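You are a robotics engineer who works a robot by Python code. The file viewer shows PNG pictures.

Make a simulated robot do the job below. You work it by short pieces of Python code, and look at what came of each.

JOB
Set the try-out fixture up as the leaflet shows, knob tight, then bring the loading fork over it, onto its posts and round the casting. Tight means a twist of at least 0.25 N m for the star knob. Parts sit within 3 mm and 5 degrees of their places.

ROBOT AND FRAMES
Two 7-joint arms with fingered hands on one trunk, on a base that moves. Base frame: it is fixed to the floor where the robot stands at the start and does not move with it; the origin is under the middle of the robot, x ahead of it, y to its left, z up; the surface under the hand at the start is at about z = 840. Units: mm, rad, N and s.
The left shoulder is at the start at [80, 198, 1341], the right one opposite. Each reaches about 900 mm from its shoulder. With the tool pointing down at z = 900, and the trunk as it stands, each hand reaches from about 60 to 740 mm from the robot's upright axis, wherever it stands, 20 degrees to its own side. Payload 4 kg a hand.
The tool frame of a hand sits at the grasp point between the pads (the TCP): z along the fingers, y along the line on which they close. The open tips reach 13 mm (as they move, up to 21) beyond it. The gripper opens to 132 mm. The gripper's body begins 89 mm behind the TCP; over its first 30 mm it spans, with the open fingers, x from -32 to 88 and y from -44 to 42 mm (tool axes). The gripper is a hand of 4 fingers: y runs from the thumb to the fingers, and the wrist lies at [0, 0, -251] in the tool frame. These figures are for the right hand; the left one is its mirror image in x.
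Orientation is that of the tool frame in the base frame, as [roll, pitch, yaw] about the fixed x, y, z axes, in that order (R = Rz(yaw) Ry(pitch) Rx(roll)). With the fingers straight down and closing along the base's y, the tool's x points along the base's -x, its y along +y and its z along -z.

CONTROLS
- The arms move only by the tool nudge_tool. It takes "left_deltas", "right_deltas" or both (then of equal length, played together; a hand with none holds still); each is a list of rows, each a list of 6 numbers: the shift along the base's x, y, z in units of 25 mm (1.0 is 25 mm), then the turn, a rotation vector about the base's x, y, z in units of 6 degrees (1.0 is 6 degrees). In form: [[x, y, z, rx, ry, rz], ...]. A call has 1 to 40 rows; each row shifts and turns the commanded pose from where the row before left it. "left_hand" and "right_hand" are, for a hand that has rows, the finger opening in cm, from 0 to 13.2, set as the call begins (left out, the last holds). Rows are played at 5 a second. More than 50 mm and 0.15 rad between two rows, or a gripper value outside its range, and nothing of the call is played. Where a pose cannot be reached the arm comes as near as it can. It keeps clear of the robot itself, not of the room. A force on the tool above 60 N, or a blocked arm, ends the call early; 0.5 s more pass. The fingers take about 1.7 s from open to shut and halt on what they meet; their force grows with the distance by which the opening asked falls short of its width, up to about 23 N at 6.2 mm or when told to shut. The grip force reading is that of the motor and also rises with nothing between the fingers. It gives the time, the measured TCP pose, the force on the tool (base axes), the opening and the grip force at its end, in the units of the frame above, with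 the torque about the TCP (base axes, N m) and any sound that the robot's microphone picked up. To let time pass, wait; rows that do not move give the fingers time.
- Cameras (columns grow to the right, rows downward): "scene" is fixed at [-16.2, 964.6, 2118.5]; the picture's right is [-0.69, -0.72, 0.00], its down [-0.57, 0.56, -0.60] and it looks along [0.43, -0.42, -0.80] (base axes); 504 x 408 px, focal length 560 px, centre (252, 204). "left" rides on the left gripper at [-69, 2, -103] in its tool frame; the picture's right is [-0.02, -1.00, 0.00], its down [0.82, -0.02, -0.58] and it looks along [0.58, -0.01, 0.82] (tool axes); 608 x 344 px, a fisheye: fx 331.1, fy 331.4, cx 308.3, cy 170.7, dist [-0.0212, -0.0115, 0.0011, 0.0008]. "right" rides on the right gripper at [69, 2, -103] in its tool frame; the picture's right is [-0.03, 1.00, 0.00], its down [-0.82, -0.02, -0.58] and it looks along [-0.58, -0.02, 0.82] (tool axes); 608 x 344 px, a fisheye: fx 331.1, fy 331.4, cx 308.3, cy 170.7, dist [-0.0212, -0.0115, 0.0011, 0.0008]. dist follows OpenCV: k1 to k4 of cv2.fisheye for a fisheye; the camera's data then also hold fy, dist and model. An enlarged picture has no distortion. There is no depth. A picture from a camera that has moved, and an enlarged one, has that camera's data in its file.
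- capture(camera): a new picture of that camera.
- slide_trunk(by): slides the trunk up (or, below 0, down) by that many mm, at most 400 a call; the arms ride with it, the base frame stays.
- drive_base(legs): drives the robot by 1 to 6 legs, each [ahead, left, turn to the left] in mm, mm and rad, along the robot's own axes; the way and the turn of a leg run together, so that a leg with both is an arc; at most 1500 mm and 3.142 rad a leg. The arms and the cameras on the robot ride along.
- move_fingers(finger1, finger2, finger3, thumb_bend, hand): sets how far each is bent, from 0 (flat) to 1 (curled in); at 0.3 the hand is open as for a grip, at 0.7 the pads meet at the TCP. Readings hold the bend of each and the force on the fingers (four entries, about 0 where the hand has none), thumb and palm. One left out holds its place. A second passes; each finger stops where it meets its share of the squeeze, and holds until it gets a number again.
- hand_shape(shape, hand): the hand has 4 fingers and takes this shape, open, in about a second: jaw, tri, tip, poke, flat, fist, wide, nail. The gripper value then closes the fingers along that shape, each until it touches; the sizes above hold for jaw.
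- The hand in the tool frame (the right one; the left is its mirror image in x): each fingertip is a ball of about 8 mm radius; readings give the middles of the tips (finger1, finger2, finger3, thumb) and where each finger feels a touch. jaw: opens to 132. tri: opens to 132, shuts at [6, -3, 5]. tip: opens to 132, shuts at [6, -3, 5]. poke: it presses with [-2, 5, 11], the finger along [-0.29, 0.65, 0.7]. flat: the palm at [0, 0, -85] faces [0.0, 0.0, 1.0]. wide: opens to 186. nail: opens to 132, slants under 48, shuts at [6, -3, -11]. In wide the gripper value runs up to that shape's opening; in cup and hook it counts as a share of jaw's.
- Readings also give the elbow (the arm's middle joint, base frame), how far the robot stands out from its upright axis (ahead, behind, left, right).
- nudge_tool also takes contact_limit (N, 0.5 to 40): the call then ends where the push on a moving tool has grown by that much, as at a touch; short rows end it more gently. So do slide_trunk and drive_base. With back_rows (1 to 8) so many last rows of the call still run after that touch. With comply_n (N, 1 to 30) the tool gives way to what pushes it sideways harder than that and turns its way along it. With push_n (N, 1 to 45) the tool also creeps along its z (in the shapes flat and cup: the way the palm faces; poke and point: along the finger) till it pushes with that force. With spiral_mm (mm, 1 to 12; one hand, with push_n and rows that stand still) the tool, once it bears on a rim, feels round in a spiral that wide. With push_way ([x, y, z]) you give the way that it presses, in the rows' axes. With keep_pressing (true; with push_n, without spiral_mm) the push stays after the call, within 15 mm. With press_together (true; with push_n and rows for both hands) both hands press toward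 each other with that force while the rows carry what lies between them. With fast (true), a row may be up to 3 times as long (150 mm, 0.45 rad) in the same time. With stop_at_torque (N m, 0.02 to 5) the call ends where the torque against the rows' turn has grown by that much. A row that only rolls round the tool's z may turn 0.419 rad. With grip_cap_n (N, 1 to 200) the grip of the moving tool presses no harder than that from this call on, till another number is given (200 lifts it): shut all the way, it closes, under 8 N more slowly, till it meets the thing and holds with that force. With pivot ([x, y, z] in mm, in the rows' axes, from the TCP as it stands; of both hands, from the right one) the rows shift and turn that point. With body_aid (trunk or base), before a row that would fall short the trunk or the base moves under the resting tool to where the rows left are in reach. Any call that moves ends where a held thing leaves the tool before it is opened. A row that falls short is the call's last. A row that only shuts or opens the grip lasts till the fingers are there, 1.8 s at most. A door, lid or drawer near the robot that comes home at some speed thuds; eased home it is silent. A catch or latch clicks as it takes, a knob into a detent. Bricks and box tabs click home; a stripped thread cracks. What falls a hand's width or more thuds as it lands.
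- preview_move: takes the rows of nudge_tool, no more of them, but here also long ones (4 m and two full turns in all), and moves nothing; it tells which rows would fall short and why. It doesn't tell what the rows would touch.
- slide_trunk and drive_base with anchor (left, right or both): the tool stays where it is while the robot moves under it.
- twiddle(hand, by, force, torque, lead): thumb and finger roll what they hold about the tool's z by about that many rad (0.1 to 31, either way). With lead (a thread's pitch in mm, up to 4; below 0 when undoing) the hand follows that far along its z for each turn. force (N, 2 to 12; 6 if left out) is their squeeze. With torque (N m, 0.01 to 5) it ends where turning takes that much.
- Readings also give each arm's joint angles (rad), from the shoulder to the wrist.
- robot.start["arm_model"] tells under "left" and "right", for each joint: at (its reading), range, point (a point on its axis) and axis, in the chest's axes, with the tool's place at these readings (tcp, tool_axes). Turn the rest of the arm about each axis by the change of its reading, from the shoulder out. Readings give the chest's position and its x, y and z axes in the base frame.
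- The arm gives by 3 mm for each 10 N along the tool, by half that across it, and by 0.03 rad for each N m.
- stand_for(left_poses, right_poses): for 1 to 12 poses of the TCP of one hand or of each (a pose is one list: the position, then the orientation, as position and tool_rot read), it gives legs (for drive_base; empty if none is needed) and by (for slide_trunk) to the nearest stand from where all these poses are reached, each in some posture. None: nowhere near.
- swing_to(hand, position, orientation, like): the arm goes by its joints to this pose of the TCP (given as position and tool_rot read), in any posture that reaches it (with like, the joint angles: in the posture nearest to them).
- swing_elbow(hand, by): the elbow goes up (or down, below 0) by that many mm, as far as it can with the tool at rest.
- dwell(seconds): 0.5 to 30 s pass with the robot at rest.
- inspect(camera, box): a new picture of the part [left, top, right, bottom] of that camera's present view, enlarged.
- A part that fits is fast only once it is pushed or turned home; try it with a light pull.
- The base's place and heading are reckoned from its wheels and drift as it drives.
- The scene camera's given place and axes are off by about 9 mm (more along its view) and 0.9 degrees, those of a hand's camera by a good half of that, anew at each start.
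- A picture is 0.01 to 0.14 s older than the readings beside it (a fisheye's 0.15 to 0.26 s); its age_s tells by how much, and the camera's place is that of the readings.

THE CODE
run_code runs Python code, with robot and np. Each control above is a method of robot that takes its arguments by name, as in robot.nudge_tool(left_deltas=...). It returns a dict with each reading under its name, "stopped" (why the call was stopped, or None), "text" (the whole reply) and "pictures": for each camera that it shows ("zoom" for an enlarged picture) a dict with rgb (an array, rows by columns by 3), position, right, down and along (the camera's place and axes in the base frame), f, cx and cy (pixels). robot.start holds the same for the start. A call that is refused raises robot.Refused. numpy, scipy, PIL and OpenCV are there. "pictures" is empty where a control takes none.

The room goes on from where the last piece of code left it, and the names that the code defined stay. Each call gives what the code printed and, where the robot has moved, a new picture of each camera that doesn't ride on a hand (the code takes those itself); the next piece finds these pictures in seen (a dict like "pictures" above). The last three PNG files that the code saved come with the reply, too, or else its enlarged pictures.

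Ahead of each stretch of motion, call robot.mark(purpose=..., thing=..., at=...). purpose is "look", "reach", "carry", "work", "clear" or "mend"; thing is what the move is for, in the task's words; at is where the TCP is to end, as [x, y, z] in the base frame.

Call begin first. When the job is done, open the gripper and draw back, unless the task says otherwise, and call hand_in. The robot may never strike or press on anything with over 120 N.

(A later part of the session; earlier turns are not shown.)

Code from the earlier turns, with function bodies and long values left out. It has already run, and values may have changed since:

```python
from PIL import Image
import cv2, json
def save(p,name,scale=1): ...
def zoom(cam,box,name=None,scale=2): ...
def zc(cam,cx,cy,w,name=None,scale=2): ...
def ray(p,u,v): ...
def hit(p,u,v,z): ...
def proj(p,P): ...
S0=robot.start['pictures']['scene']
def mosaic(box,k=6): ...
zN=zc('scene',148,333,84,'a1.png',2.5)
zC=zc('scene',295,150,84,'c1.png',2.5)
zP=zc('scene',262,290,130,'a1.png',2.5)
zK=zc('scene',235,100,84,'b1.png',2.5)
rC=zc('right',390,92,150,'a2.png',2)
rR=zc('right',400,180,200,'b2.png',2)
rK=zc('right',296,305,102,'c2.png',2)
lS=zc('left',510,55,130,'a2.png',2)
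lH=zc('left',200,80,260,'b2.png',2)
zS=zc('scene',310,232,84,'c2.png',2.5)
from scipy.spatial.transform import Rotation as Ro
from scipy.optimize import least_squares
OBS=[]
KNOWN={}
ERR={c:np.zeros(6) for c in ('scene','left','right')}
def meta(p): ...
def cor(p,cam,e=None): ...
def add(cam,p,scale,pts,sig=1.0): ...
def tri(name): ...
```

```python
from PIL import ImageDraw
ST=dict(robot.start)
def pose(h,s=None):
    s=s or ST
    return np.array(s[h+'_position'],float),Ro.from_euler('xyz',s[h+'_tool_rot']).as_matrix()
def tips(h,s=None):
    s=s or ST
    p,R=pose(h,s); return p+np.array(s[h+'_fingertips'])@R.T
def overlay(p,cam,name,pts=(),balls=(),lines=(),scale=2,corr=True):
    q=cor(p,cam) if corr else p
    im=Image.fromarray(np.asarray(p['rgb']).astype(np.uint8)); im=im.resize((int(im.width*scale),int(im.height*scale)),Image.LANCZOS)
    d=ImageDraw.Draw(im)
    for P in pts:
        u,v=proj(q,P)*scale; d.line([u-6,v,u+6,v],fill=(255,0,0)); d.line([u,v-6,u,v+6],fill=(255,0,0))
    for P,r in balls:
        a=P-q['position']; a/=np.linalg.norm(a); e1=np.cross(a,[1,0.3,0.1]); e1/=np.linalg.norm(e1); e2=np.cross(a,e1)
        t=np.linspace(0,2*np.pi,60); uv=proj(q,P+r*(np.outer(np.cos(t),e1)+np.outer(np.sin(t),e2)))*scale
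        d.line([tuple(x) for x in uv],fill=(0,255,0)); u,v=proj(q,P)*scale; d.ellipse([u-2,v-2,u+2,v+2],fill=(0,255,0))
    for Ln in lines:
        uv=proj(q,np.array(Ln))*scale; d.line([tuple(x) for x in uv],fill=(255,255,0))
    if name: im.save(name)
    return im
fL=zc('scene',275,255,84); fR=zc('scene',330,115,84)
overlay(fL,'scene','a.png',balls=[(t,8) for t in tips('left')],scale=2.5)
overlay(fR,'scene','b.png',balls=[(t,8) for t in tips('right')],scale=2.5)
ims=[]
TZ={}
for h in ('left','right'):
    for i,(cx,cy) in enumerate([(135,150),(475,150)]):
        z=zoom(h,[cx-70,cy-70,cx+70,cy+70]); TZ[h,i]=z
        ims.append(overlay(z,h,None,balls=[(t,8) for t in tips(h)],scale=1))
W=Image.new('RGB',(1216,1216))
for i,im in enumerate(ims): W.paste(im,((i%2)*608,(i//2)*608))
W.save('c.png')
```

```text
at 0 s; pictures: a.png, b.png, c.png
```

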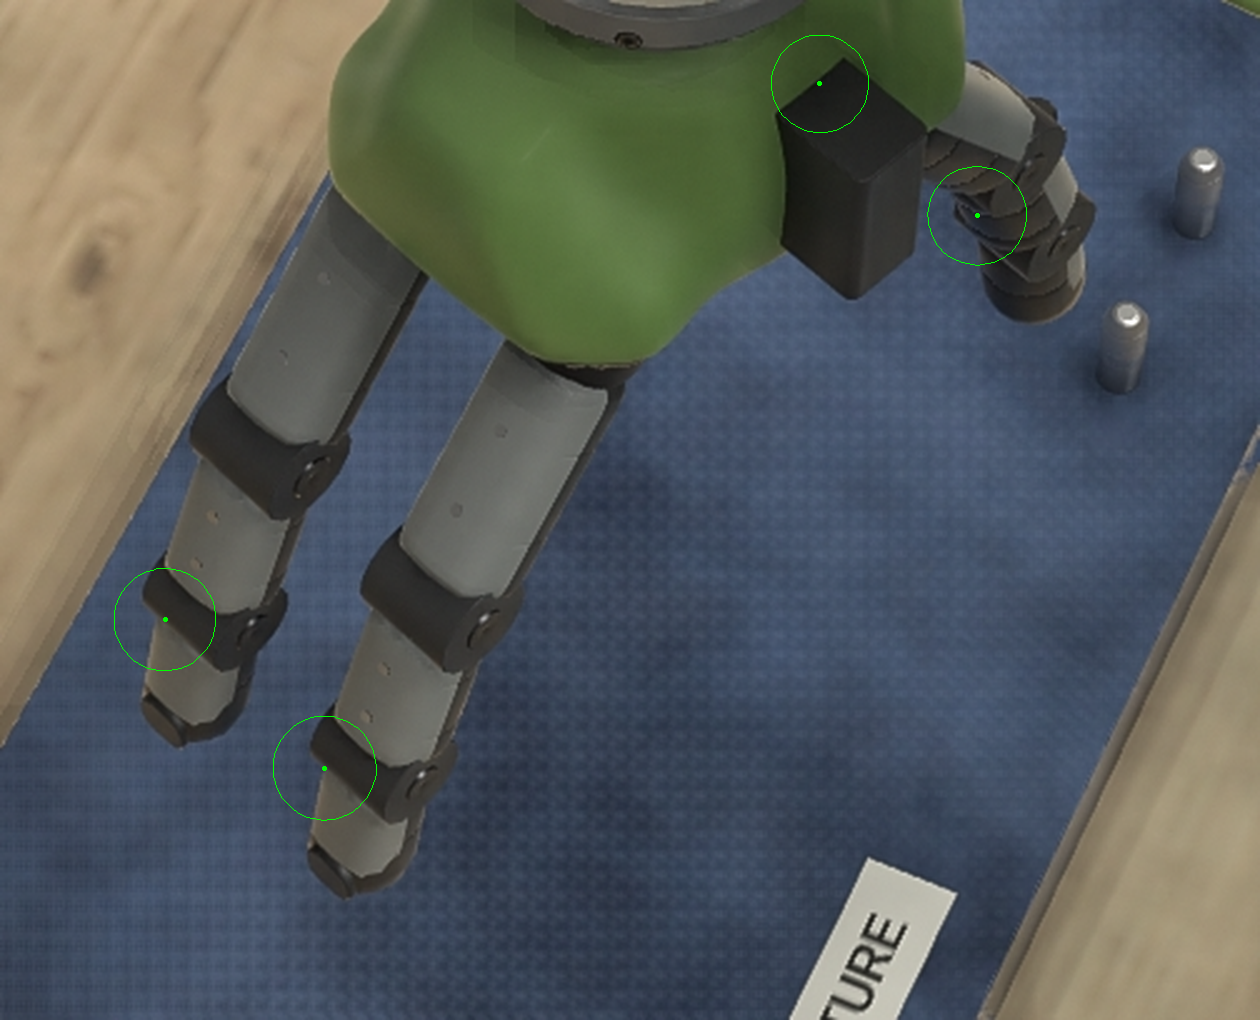

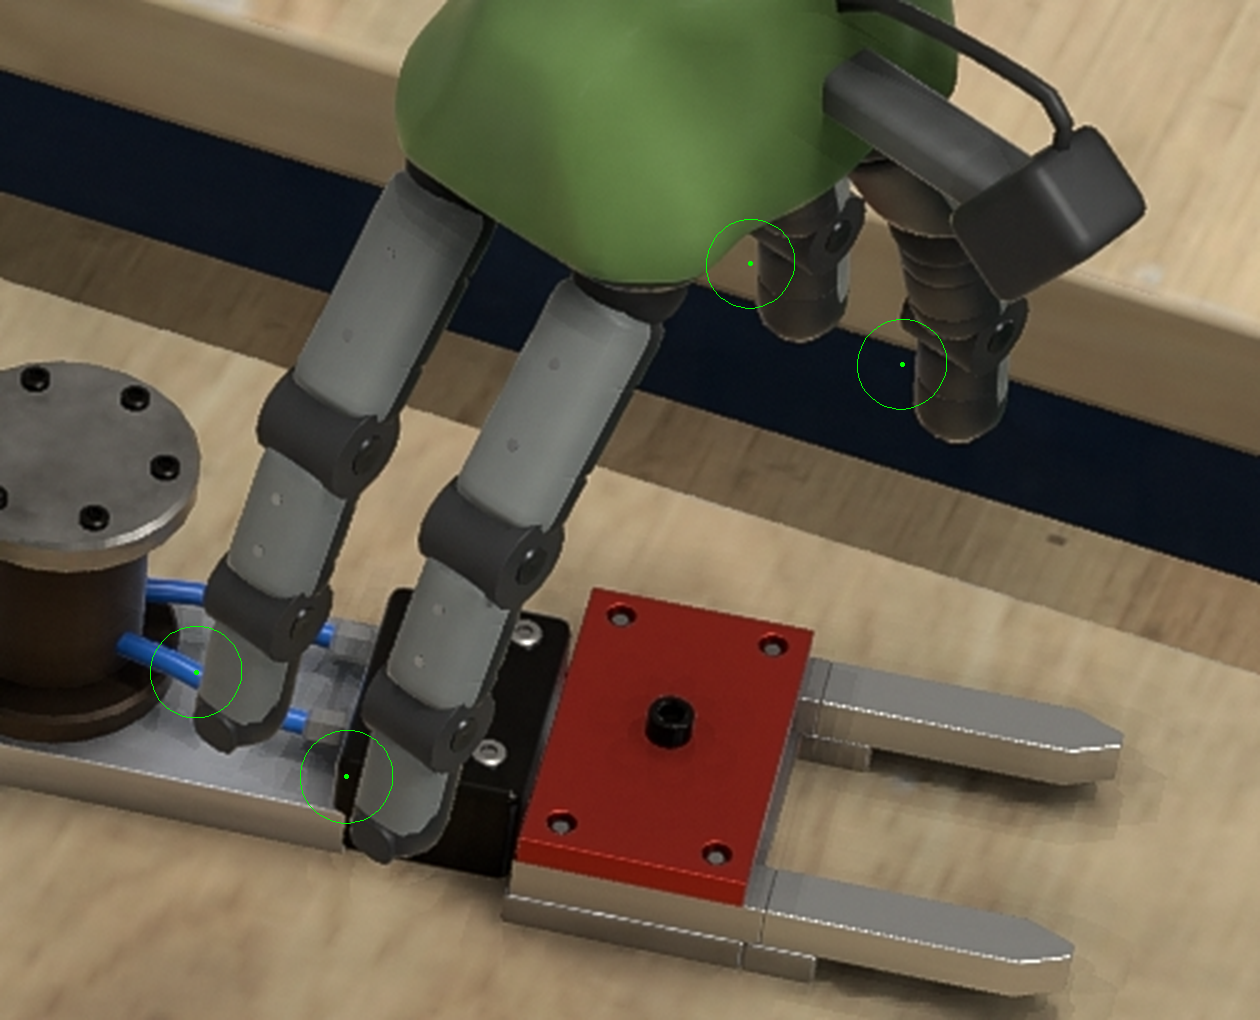

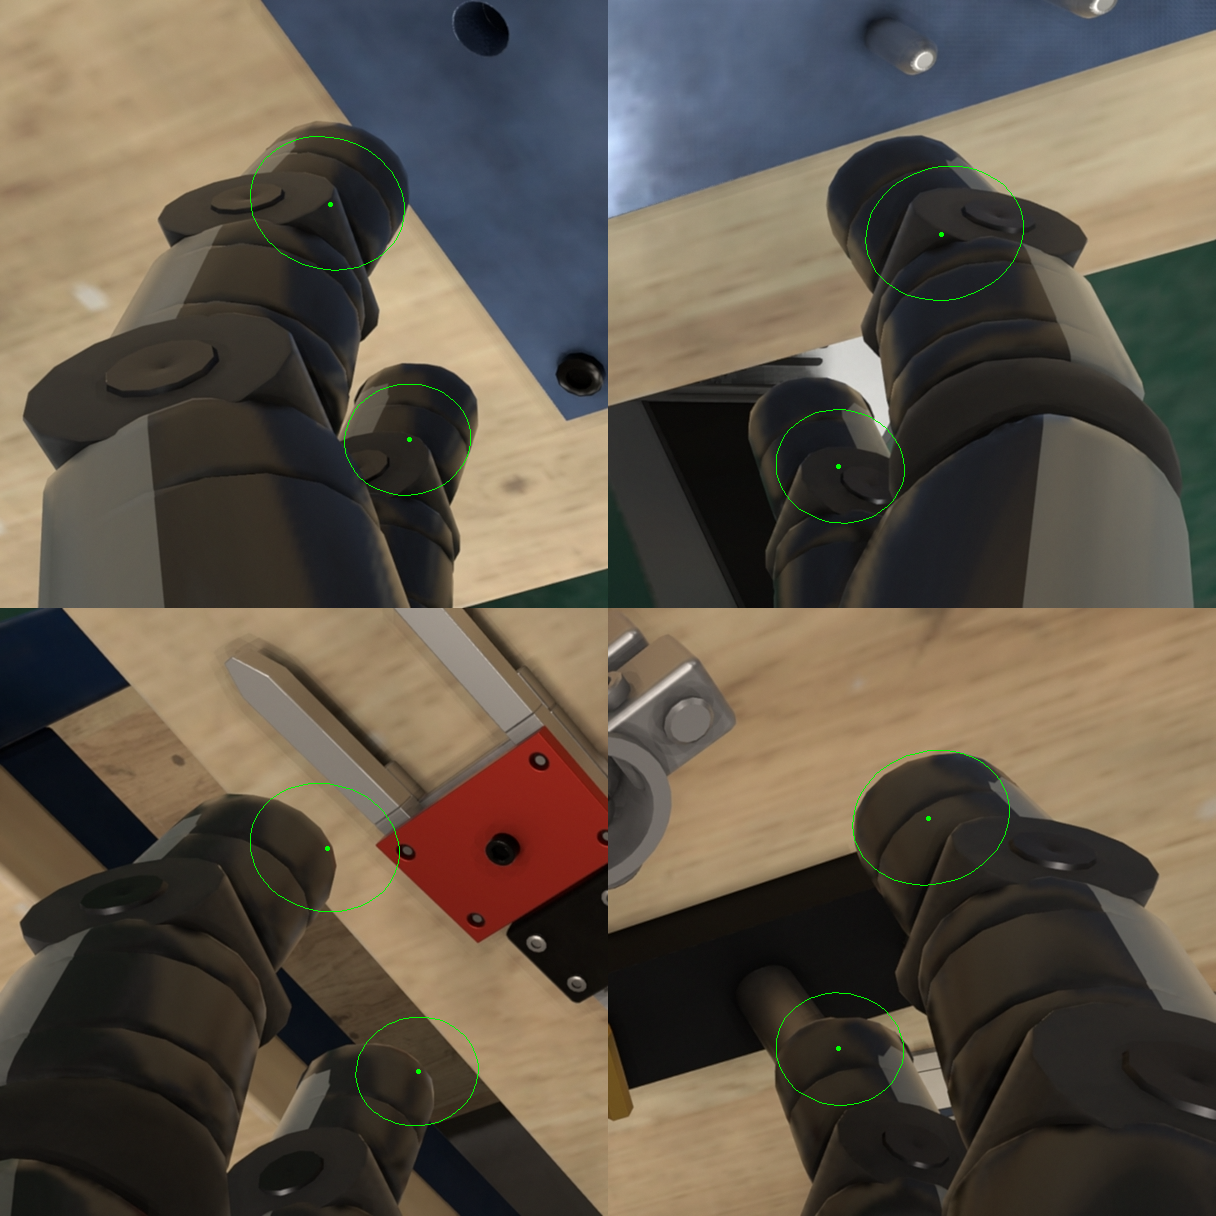

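```python
BALL=[]  # own-hand outline points: (cam, p, uv, centre_world_by_same_reading)
NOM={'right':np.array([[18,74,5],[-18,74,5],[-18,-74,5],[18,-74,5.]]),'left':np.array([[-18,74,5],[18,74,5],[18,-74,5],[-18,-74,5.]])}
def nomtips(h,s=None):
    p,R=pose(h,s); return p+NOM[h]@R.T
def addball(h,z,pts,off=(0,0),cands=None):
    cands=nomtips(h) if cands is None else cands
    pts=np.array(pts,float)-off
    i=np.argmin([np.linalg.norm(proj(z,c)-pts.mean(0)) for c in cands])
    for uv in pts: BALL.append(dict(cam=h,p=meta(z),uv=uv,c=cands[i]))
addball('left',TZ['left',0],[(330,122),(360,128),(385,145),(403,170),(408,195)])
addball('left',TZ['left',0],[(375,370),(405,363),(440,368),(465,385),(477,410)])
addball('left',TZ['left',1],[(828,200),(836,175),(860,150),(895,137),(925,137)],(608,0))
addball('left',TZ['left',1],[(750,420),(758,398),(780,383),(810,377),(840,382)],(608,0))
addball('right',TZ['right',0],[(235,794),(270,800),(305,817),(328,845),(335,870)],(0,608))
addball('right',TZ['right',0],[(325,1050),(355,1043),(390,1048),(420,1068),(433,1095)],(0,608))
addball('right',TZ['right',1],[(855,830),(865,800),(890,770),(925,755),(960,753)],(608,608))
addball('right',TZ['right',1],[(775,1070),(785,1042),(808,1022),(840,1017),(870,1022)],(608,608))
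def refine_edge(z,uv,cdir,w=7):
    im=cv2.GaussianBlur(np.asarray(z['rgb']).astype(np.float32),(0,0),0.8)
    t=np.arange(-w,w+0.01,0.25); xs=uv[0]+t*cdir[0]-0.5; ys=uv[1]+t*cdir[1]-0.5
    v=cv2.remap(im,xs.astype(np.float32)[None],ys.astype(np.float32)[None],cv2.INTER_LINEAR)[0]
    g=np.linalg.norm(v[4:]-v[:-4],axis=1); i=np.argmax(g); return uv+t[i+2]*cdir
k=0
for key in [('left',0),('left',1),('right',0),('right',1)]:
    for g in range(2):
        grp=BALL[k:k+5]; k+=5
        pts=np.array([b['uv'] for b in grp]); Am=np.c_[2*pts,np.ones(5)]; c=np.linalg.lstsq(Am,(pts**2).sum(1),rcond=None)[0][:2]
        for b in grp:
            d=b['uv']-c; d/=np.linalg.norm(d); b['uv']=refine_edge(TZ[key],b['uv'],d)
tl=nomtips('left'); tr=nomtips('right')
KNOWN.update(tl0=tl[0],tl1=tl[1],tl2=tl[2],tr0=tr[0],tr1=tr[1],tr2=tr[2],tr3=tr[3])
add('scene',fL,2.5,dict(tl0=(194,691),tl1=(359,841),tl2=(1033,273)),sig=2)
add('scene',fR,2.5,dict(tr1=(244,702),tr0=(400,811),tr2=(802,297),tr3=(959,397)),sig=2)
add('scene',zN,2.5,dict(n1=(455,55),n2=(998,217),n3=(811,639),n4=(251,465),n5=(204,838),n6=(537,944),hs=(473,668),hd1=(294,787),hd2=(508,856),n3b=(833,710),n6b=(562,1012),n2b=(1018,291)))
PT={}
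# constraints: ('z',a,b) same height ; ('v',a,b) same x,y ; ('zv',a,value,sig)
CON=[('z','A','B'),('z','A','h1'),('z','A','h2'),('z','A','C'),('z','A','l1',0.5),('z','l1','l2'),('v','A','Ab'),('v','B','Bb'),('z','Ab','Bb'),('z','d1','d2'),
 ('z','r1','r2'),('z','r1','r3'),('z','Ab','k1b'),('v','k1','k1b'),('z','k1','k2'),('z','Ab','tc',1.5),('z','Ab','n3b'),('z','Ab','n6b'),('z','Ab','n2b'),('v','n3','n3b'),('v','n6','n6b'),('v','n2','n2b'),
 ('z','n1','n2'),('z','n1','n3'),('z','n1','n4'),('z','n6','n5'),('z','n6','hs'),('z','n6','hd1'),('z','n6','hd2'),('zv','Ab',840,5),('zv','stud',890,30)]
EPO={0:np.zeros(3)}; EPOCH=0
SHOT={}
def shotkey(o): return (o['cam'],)+tuple(np.round(o['p']['position'],1))
def epo_apply(q,e):
    Rz=Ro.from_euler('z',e[2]).as_matrix(); q=dict(q); c=np.array([600.,300,0])
    q['position']=Rz@(q['position']-c)+c+np.array([e[0],e[1],0])
    for k_ in ('right','down','along'): q[k_]=Rz@q[k_]
    return q
def solve(verbose=True):
    names=sorted({o['n'] for o in OBS}-set(KNOWN)); cams=list(ERR)
    shots=sorted({shotkey(o) for o in OBS if o['cam']!='scene'})
    eps=sorted({o.get('ep',0) for o in OBS if o['cam']!='scene'}-{0})
    for n in names:
        if n not in PT:
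            os_=[o for o in OBS if o['n']==n]
            PT[n]=hit(cor(os_[0]['p'],os_[0]['cam']),*os_[0]['uv'],860)
    x0=np.concatenate([ERR[c] for c in cams]+[[8.0]]+[PT[n] for n in names]+[SHOT.get(s,np.zeros(6)) for s in shots]+[EPO.get(e,np.zeros(3)) for e in eps])
    ip=19; ish=ip+3*len(names); ie=ish+6*len(shots)
    groups={}
    for i,o in enumerate(OBS): groups.setdefault((id(o['p']['position']),o['p']['f'],o['p']['cx'],o['p']['cy'],o['cam']),[]).append(o)
    bg={}
    for b in BALL: bg.setdefault((b['cam'],b['p']['f'],b['p']['cx'],b['p']['cy']),[]).append(b)
    order=[o for g in groups.values() for o in g]
    def un(x):
        E={c:x[6*i:6*i+6] for i,c in enumerate(cams)}; P=dict(KNOWN); P.update({n:x[ip+3*i:ip+3*i+3] for i,n in enumerate(names)})
        Sx={s:x[ish+6*i:ish+6*i+6] for i,s in enumerate(shots)}; Ep={e:x[ie+3*i:ie+3*i+3] for i,e in enumerate(eps)}; Ep[0]=np.zeros(3)
        return E,P,Sx,Ep
    def res(x):
        E,P,Sx,Ep=un(x); r=[]
        for g in groups.values():
            o=g[0]; e=E[o['cam']]+(Sx[shotkey(o)] if o['cam']!='scene' else 0)
            q=cor(o['p'],o['cam'],e)
            if o['cam']!='scene' and o.get('ep',0): q=epo_apply(q,Ep[o['ep']])
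            X=np.array([P[a['n']] for a in g]); uv=np.array([a['uv'] for a in g]); sg=np.array([a['sig'] for a in g])
            dep=(X-q['position'])@q['along']
            r.append(((proj(q,X)-uv)/q['f']*(dep/(0.3*sg))[:,None]).ravel())
        for g in bg.values():
            q=cor(g[0]['p'],g[0]['cam'],E[g[0]['cam']])
            r.append([(np.linalg.norm(np.cross(b['c']-q['position'],ray(q,*b['uv'])))-x[18])/0.4 for b in g])
        for c in CON:
            if any(isinstance(a,str) and a not in P for a in c[1:3]): continue
            if c[0]=='z': r.append([(P[c[1]][2]-P[c[2]][2])/(c[3] if len(c)>3 else 0.15)])
            elif c[0]=='v': r.append((P[c[1]][:2]-P[c[2]][:2])/0.15)
            elif c[0]=='zv': r.append([(P[c[1]][2]-c[2])/c[3]])
            elif c[0]=='f': r.append(np.atleast_1d(c[3](P)))
        for c in cams:
            s=(9,0.9) if c=='scene' else (4,0.5)
            r.append(E[c][:3]/s[0]); r.append(E[c][3:]/np.radians(s[1]))
        for s in shots: r.append(Sx[s][:3]/0.3); r.append(Sx[s][3:]/0.0015)
        for e in eps: r.append(Ep[e]/np.array([10,10,0.02]))
        r.append([(x[18]-8)/0.3])
        return np.concatenate(r)
    sol=least_squares(res,x0,x_scale='jac',loss='soft_l1',f_scale=2,max_nfev=30)
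    E,P,Sx,Ep=un(sol.x); ERR.update({c:E[c].copy() for c in cams}); PT.update({n:P[n].copy() for n in names}); SHOT.update(Sx); EPO.update(Ep)
    C=np.linalg.pinv(sol.jac.T@sol.jac); sd=np.sqrt(np.diag(C))
    global SD; SD={n:sd[ip+3*i:ip+3*i+3] for i,n in enumerate(names)}
    if verbose:
        print('cost',round(sol.cost,1),'ball r',sol.x[18].round(2),'epochs',{e:EPO[e].round(4) for e in eps})
        for i,c in enumerate(cams): print(c,E[c][:3].round(1),np.degrees(E[c][3:]).round(2),'sd',sd[6*i:6*i+3].round(1),np.degrees(sd[6*i+3:6*i+6]).round(2))
        rr=sol.fun[:2*len(order)].reshape(-1,2)
        print('big:',[(o['cam'],o['n'],(r_*0.3*o['sig']).round(1).tolist()) for o,r_ in zip(order,rr) if np.linalg.norm(r_)>2])
    return sol
def show(*ns):
    for n in ns: print(n,PT[n].round(1),'sd',SD[n].round(1))
sol=solve(); show(*sorted(PT))
zb=zoom('scene',[330,230,504,408],'a.png',2)
```

```text
cost 919.3 ball r 7.29 epochs {}
scene [-2.  -1.9 -2.2] [ 0.09 -0.08 -0.36] sd [6.1 6.  5.6] [0.24 0.25 0.16]
left [ 1.1  5.8 -7.5] [-0.81  0.2  -1.67] sd [1.  1.1 0.6] [0.39 0.3  0.35]
right [ 2.9 -1.9  7.5] [0.17 0.23 0.19] sd [1.  0.6 0.4] [0.26 0.34 0.11]
big: [('scene', 'A', [-0.7, 3.3]), ('scene', 'B', [0.3, 2.3]), ('scene', 'Ab', [-0.6, -2.8]), ('scene', 'Bb', [0.6, -3.5]), ('scene', 'l2', [0.8, -0.2]), ('scene', 'd1', [0.2, 0.9]), ('scene', 'd1', [0.1, 1.0]), ('left', 'A', [0.6, 1.8]), ('left', 'B', [-3.6, 0.3]), ('left', 'l2', [-0.7, -0.1]), ('left', 'd1', [0.8, -1.8]), ('right', 'r2', [0.1, -0.7]), ('right', 'r3', [-0.5, -0.6]), ('right', 'tc', [0.4, 3.3]), ('scene', 'r2', [-0.0, -0.9]), ('scene', 'tc', [9.4, 0.2]), ('scene', 'ctop', [-3.3, 0.4]), ('scene', 'cbut', [-4.2, -0.1]), ('scene', 'k1', [0.7, 9.0]), ('scene', 'k1b', [0.3, -2.2]), ('scene', 'k2', [0.3, -0.8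]), ('right', 'k1b', [10.8, 1.2]), ('scene', 'tl0', [-1.5, -7.0]), ('scene', 'tl1', [-2.4, -7.7]), ('scene', 'tl2', [-5.5, -4.8]), ('scene', 'tr1', [-2.6, -0.4]), ('scene', 'tr0', [-3.5, -0.8]), ('scene', 'tr2', [-3.8, 0.7]), ('scene', 'tr3', [-5.0, 0.4]), ('scene', 'n2', [2.0, 6.5]), ('scene', 'n3', [1.9, 5.6]), ('scene', 'n6', [2.1, 5.7]), ('scene', 'n3b', [-0.8, -3.5]), ('scene', 'n6b', [-1.0, -3.1]), ('scene', 'n2b', [-0.5, -3.2])]
A [502.6 604.5 860.8] sd [1.9 1.9 1.5]
Ab [502.4 604.5 856.7] sd [1.9 1.9 4.9]
B [343.7 540.8 860.8] sd [2.  1.6 1.5]
Bb [343.6 541.  856.7] sd [2.  1.6 4.9]
C [489.  205.6 860.8] sd [1.7 1.7 1.5]
cbut [652.3 161.8 925.3] sd [0.9 0.9 1.1]
ctop [676.1 139.4 926.3] sd [1.  0.9 1.2]
d1 [473.4 287.1 863.2] sd [1.  1.4 2.8]
d2 [487.2 251.8 863.1] sd [1.  1.6 2.8]
h1 [465.8 537.9 860.8] sd [1.3 1.2 1.5]
h2 [502.  453.4 860.8] sd [0.9 0.9 1.5]
hd1 [562.  821.2 860.7] sd [ 6.4  2.8 13.6]
hd2 [529.8 803.7 860.7] sd [ 6.1  2.9 13.6]
hs [558.5 789.1 860.7] sd [ 6.4  2.9 13.6]
k1 [793.6  94.6 862.4] sd [3.7 3.9 2.4]
k1b [793.4  95.5 856.6] sd [3.7 3.9 4.9]
k2 [859.1 107.1 862.3] sd [1.9 1.6 2.4]
knob [1109.2   36.4  858.5] sd [3.4 2.5 3.2]
l1 [393.7 492.4 859.7] sd [1.4 1.  1.5]
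l2 [378.6 486.3 859.7] sd [1.5 1.  1.5]
n1 [646.6 726.9 861.7] sd [ 5.9  2.9 10.8]
n2 [554.8 683.3 861.7] sd [ 4.1  3.3 10.8]
n2b [554.6 683.3 856.7] sd [4.  3.3 4.9]
n3 [519.1 749.8 861.7] sd [ 4.1  3.4 10.8]
n3b [518.8 749.8 856.7] sd [4.1 3.4 4.9]
n4 [610.4 794.3 861.6] sd [ 5.6  2.7 10.8]
n5 [564.9 836.3 860.7] sd [ 6.5  2.8 13.6]
n6 [509.1 811.1 860.7] sd [ 3.9  3.2 13.6]
n6b [508.8 811.  856.7] sd [3.9 3.2 4.9]
r1 [974.5  35.7 860.5] sd [2.6 2.1 2.7]
r2 [935.4 101.7 860.5] sd [2.3 1.8 2.7]
r3 [933.8  12.2 860.5] sd [2.5 2.1 2.7]
stud [501.8 262.8 863.4] sd [ 5.6 24.6 34.3]
tc [1219.4   26.5  843.6] sd [16.   3.1 10.2]
at 0 s; pictures: a.png
```

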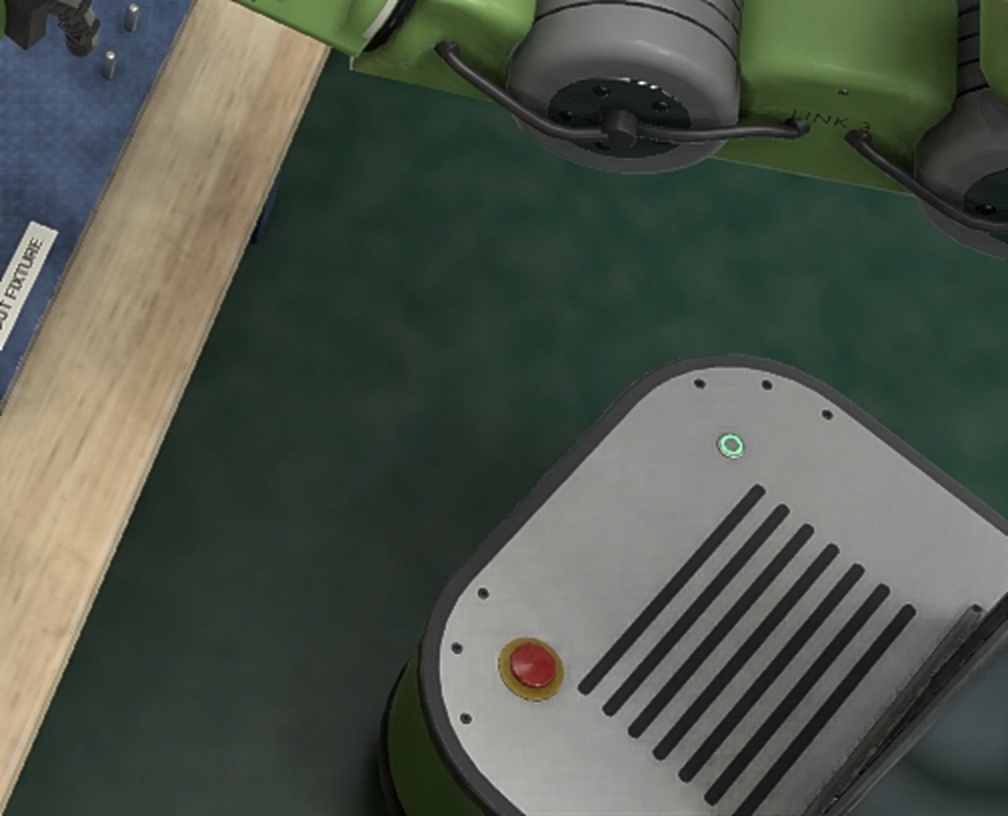

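```python
_ls=least_squares
def least_squares(f,x0,**k):
    return _ls(f,x0,method='lm',max_nfev=20*len(x0))
sol=solve(); show(*sorted(PT))
```

```text
cost 37.4 ball r 8.25 epochs {}
scene [-2.  -0.9 22.1] [ 0.31 -0.15 -0.  ] sd [4.  4.1 2.8] [0.17 0.17 0.08]
left [ 1.4  3.6 -5.2] [-0.1   0.16  0.48] sd [0.7 0.5 0.4] [0.19 0.21 0.09]
right [ 1.6 -3.7  8.6] [-0.15  0.62  0.34] sd [0.6 0.4 0.4] [0.16 0.21 0.09]
big: []
A [514.9 595.4 859. ] sd [0.5 0.7 0.7]
Ab [515.  595.5 840.8] sd [0.5 0.7 0.9]
B [356.8 534.7 858.9] sd [0.6 0.6 0.8]
Bb [356.8 534.7 840.8] sd [0.6 0.6 0.9]
C [484.9 198.4 859. ] sd [0.7 1.1 0.8]
cbut [652.2 160.7 928.6] sd [0.6 0.5 0.6]
ctop [675.8 139.  929.6] sd [0.6 0.5 0.7]
d1 [475.9 293.8 879. ] sd [0.4 0.7 1.1]
d2 [488.8 260.  879. ] sd [0.4 0.8 1.1]
h1 [475.2 532.2 859.1] sd [0.5 0.6 0.7]
h2 [507.4 448.3 859. ] sd [0.5 0.5 0.8]
hd1 [567.9 812.9 867.9] sd [1.  1.2 1.3]
hd2 [536.2 795.9 867.9] sd [0.9 1.1 1.3]
hs [564.4 781.4 867.9] sd [1.  1.1 1.3]
k1 [805.5  86.1 863.6] sd [0.9 0.9 0.9]
k1b [805.5  86.1 840.8] sd [0.9 0.8 0.9]
k2 [860.8 107.2 863.5] sd [1.  0.9 0.9]
knob [1105.4   37.5  864.1] sd [1.7 1.3 1.4]
l1 [403.7 489.  859.3] sd [0.5 0.5 0.8]
l2 [388.9 483.3 859.3] sd [0.5 0.5 0.8]
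n1 [651.4 719.8 867.9] sd [1.  1.  1.1]
n2 [567.5 674.3 867.9] sd [0.7 0.9 1.1]
n2b [567.5 674.3 840.8] sd [0.7 0.9 0.9]
n3 [531.7 740.7 867.9] sd [0.7 1.  1.1]
n3b [531.7 740.8 840.8] sd [0.7 1.  0.9]
n4 [615.9 786.1 867.9] sd [1.  1.2 1.1]
n5 [570.9 827.6 867.9] sd [1.  1.2 1.3]
n6 [522.  801.3 867.9] sd [0.8 1.1 1.3]
n6b [522.  801.4 840.8] sd [0.8 1.1 0.9]
r1 [973.5  36.6 864.3] sd [1.4 1.1 1.1]
r2 [934.9 102.1 864.2] sd [1.2 1.  1.1]
r3 [933.   13.5 864.3] sd [1.3 1.1 1.1]
stud [504.8 277.9 890. ] sd [ 5.1 22.3 30. ]
tc [1231.    26.   839.3] sd [2.2 1.6 1.6]
at 0 s; pictures: none, as the robot has not moved
```

```python
def down(yawdeg):
    # tool pointing down; yaw = turn about z from the start orientation
    return Ro.from_euler('z',yawdeg,degrees=True).as_matrix()@np.diag([-1.,1,-1])
def eul(R): return Ro.from_matrix(R).as_euler('xyz').tolist()
def ps(p,R): return [float(a) for a in p]+eul(R)
for name,kw in dict(
  knob=dict(right_poses=[ps([1105,37,860],down(20))]),
  nest=dict(left_poses=[ps([590,735,858],down(-60)),ps([550,300,880],down(21))]),
  both=dict(left_poses=[ps([590,735,858],down(-60)),ps([550,300,880],down(21))],right_poses=[ps([1105,37,860],down(20)),ps([507,286,910],down(20))]),
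  kn2=dict(right_poses=[ps([1105,37,860],down(20)),ps([507,286,910],down(20))]),
  ).items():
    try:
        r=robot.stand_for(**kw); print(name,r['text'])
    except Exception as e: print(name,e)
z=zoom('left',[330,130,608,344],'a.png',2)
z=zoom('scene',[380,150,504,330],'b.png',2)
z=zoom('scene',[330,60,504,200],'c.png',2)
```

```text
knob legs: None
by: None
nest legs: [[75.0, 375.0, 0.0]]
by: 0.0
both legs: None
by: None
kn2 legs: None
by: None
at 0 s; pictures: scene, a.png, b.png, c.png
```

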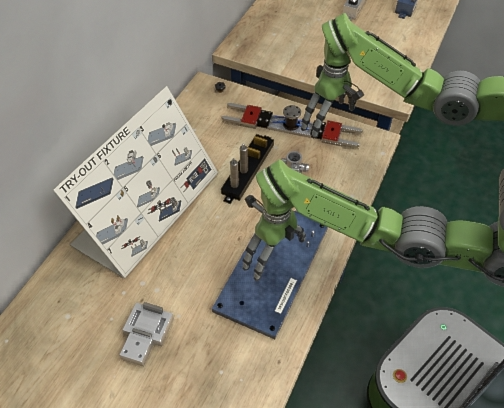

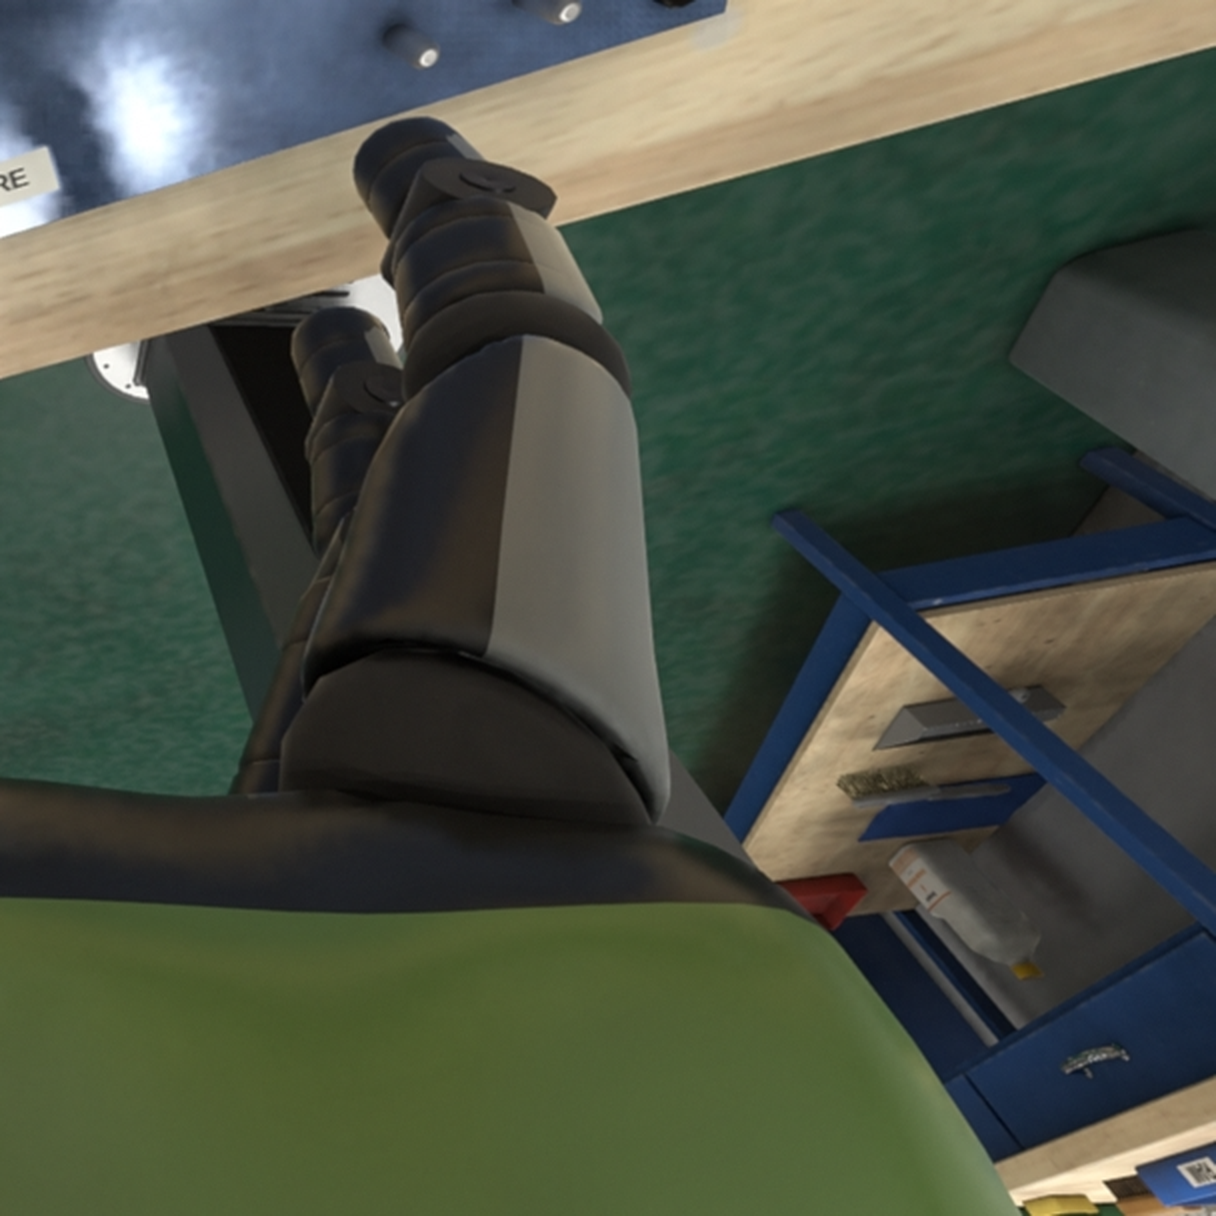

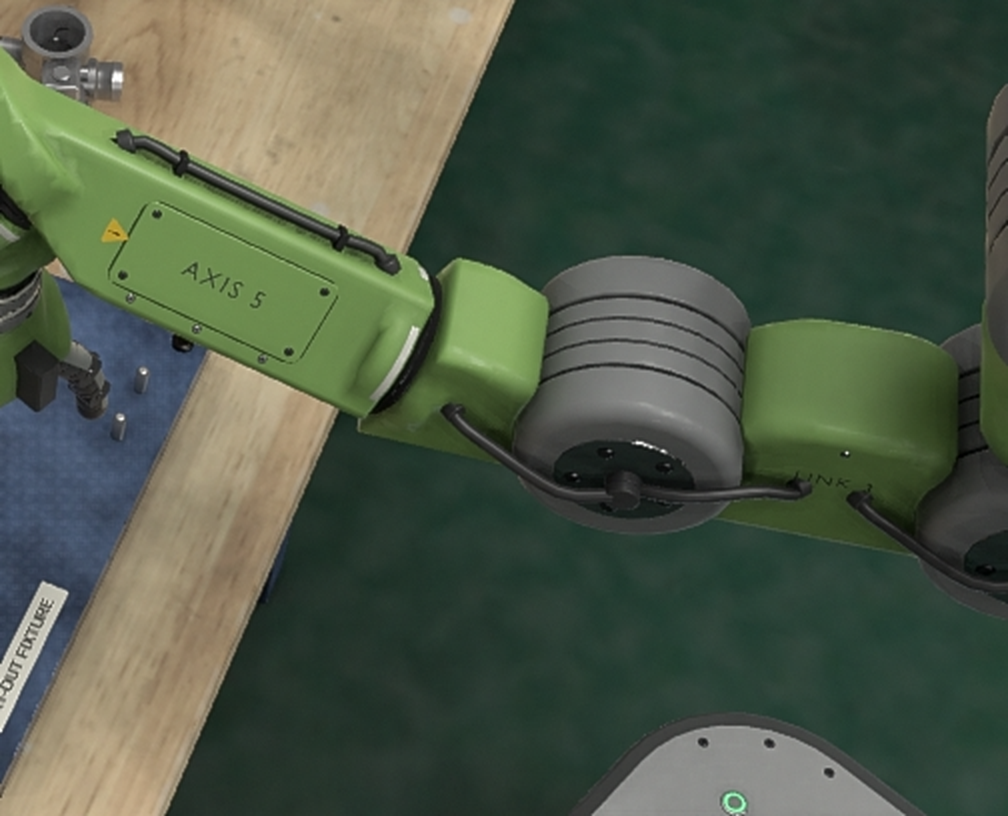

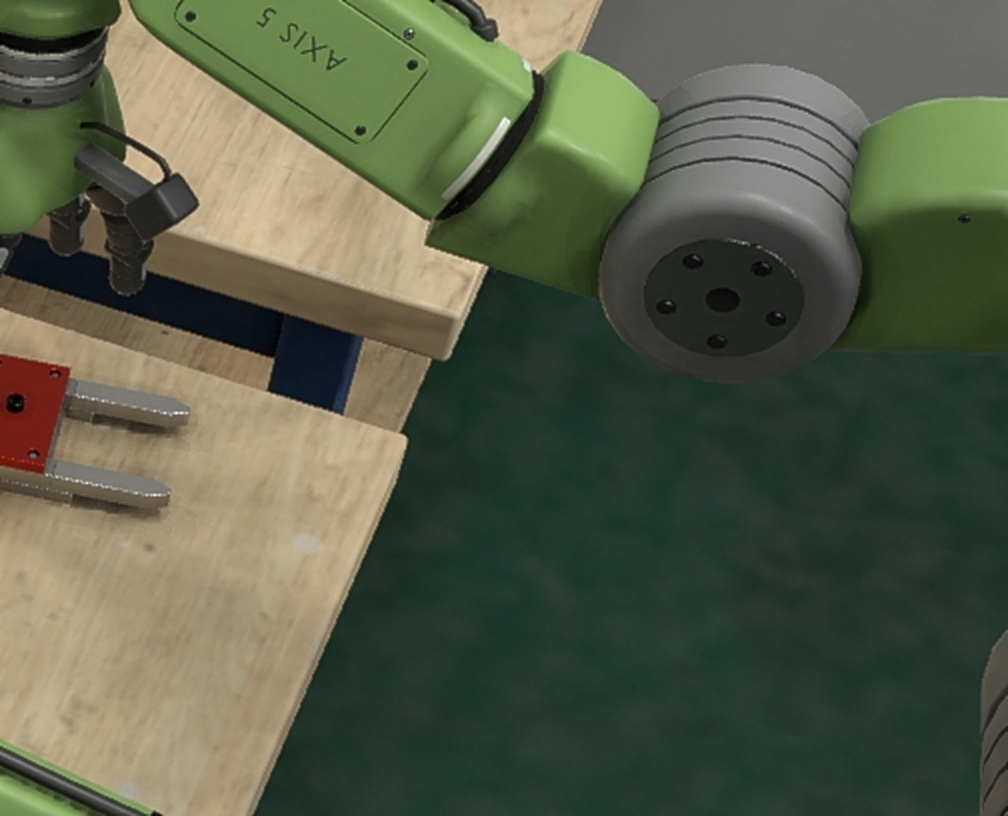

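```python
N=np.array([np.cos(np.radians(20.9)),np.sin(np.radians(20.9)),0]); Lf=np.array([-N[1],N[0],0])
def tilt(R,heading,deg):
    # lean the fingers outward along heading (wrist comes back)
    ax=np.array([np.sin(np.radians(heading)),-np.cos(np.radians(heading)),0])
    return Ro.from_rotvec(ax*np.radians(deg)).as_matrix()@R
print(tilt(down(0),0,30)[:,2])
K=np.array([1105.4,37.5,860])
for t in (10,20,30,40,50,60):
  for hd in (20,):
    r=robot.stand_for(right_poses=[ps(K,tilt(down(hd),hd,t))]); print('tilt',t,hd,r['text'].replace('\n',' '))
for d in (50,100,150,200,250,300):
    r=robot.stand_for(right_poses=[ps(K-d*N,down(20))]); print('nearer',d,r['text'].replace('\n',' '))
Sc=cor(S0,'scene')
z=zc('scene',412,250,84,'a.png',2)
for uv in [(285,407),(330,300),(401,135)]: P=hit(Sc,*uv,840.8); print(P.round(0),P@N,P@Lf)
```

```text
[ 0.5        0.        -0.8660254]
tilt 10 20 legs: None by: None
tilt 20 20 legs: [[300.0, -225.0, 0.0], [0.0, 0.0, 1.571]] by: -200.0
tilt 30 20 legs: [[300.0, -225.0, 0.0], [0.0, 0.0, 1.571]] by: -200.0
tilt 40 20 legs: [[225.0, -75.0, 0.0], [0.0, 0.0, 1.047]] by: -300.0
tilt 50 20 legs: [[225.0, -75.0, 0.0], [0.0, 0.0, 1.047]] by: -200.0
tilt 60 20 legs: [[225.0, -75.0, 0.0], [0.0, 0.0, 1.047]] by: -200.0
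nearer 50 legs: None by: None
nearer 100 legs: [[300.0, -225.0, 0.0], [0.0, 0.0, 1.571]] by: -200.0
nearer 150 legs: [[300.0, -225.0, 0.0], [0.0, 0.0, 1.047]] by: -200.0
nearer 200 legs: [[225.0, -75.0, 0.0], [0.0, 0.0, 1.047]] by: -100.0
nearer 250 legs: [[225.0, -75.0, 0.0], [0.0, 0.0, 0.524]] by: -100.0
nearer 300 legs: [[225.0, -75.0, 0.0], [0.0, 0.0, 0.262]] by: -100.0
[230. 632. 841.] 440.57245541637315 508.4643128678404
[335. 362. 841.] 442.29136791445984 218.2627551739105
[ 560. -229.  841.] 441.4854829317795 -413.2934697388417
at 0 s; pictures: scene, a.png
```

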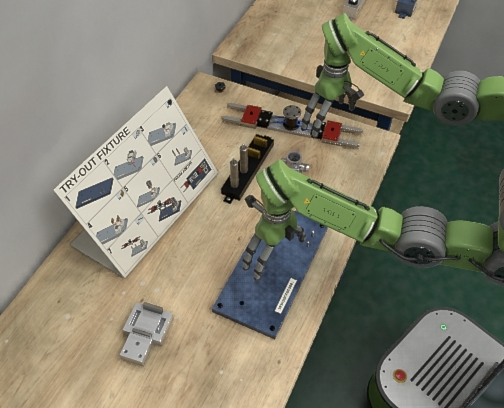

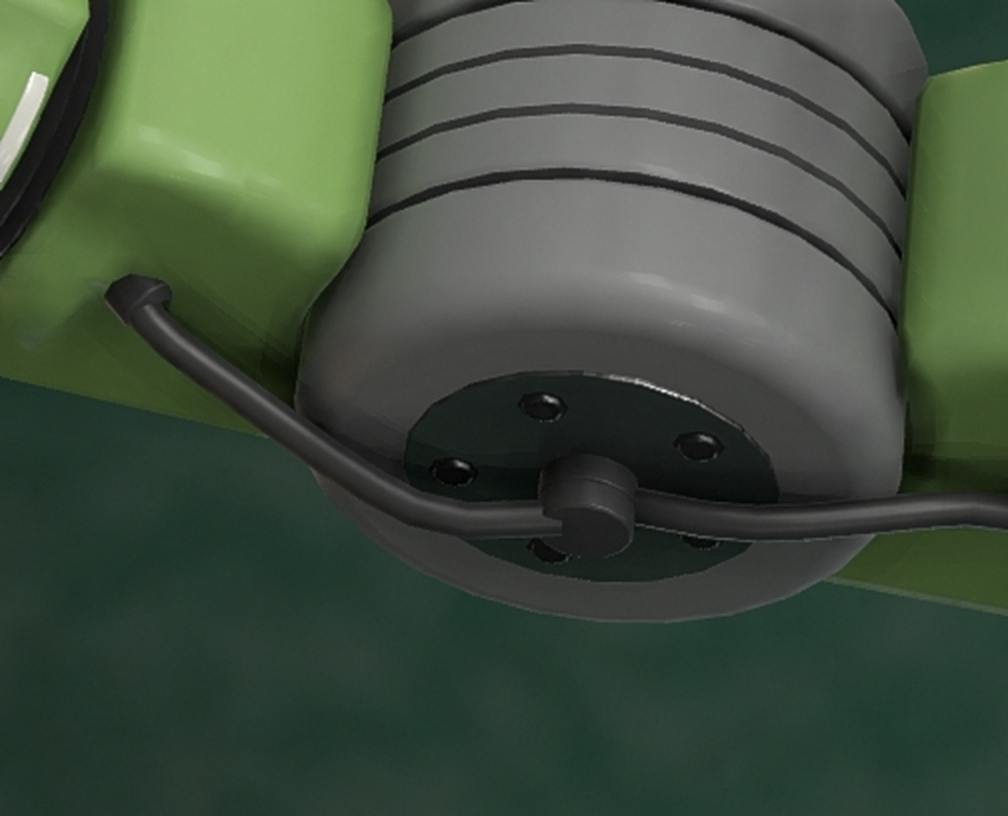

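```python
z1=zc('scene',340,278,84,'a.png',2)
z2=zc('scene',330,350,140,None,2)
im=np.asarray(z2['rgb']).astype(float); Image.fromarray((255*(im/255)**0.55).astype(np.uint8)).resize((1008,816)).save('b.png')
z3=zoom('right',[0,0,200,200],'c.png',2)
for zz in (0,100,200,300):
    P=hit(Sc,340.4,280,zz); print(zz,P.round(0),round(P@N),round(P@Lf))
for uv in [(420,310),(378,355),(368,395),(440,308),(500,335)]:
  for zz in (250,350):
    print(uv,zz,hit(Sc,*uv,zz).round(0))
```

```text
0 [ 594. -138.    0.] 506 -341
100 [566. -86. 100.] 498 -282
200 [537. -34. 200.] 490 -224
300 [509.  18. 300.] 482 -165
(420, 310) 250 [ 241. -121.  250.]
(420, 310) 350 [228. -63. 350.]
(378, 355) 250 [241. 123. 250.]
(378, 355) 350 [227. 168. 350.]
(368, 395) 250 [178. 255. 250.]
(368, 395) 350 [168. 293. 350.]
(440, 308) 250 [ 196. -180.  250.]
(440, 308) 350 [ 185. -119.  350.]
(500, 335) 250 [ -12. -244.  250.]
(500, 335) 350 [ -11. -179.  350.]
at 0 s; pictures: a.png, b.png, c.png
```

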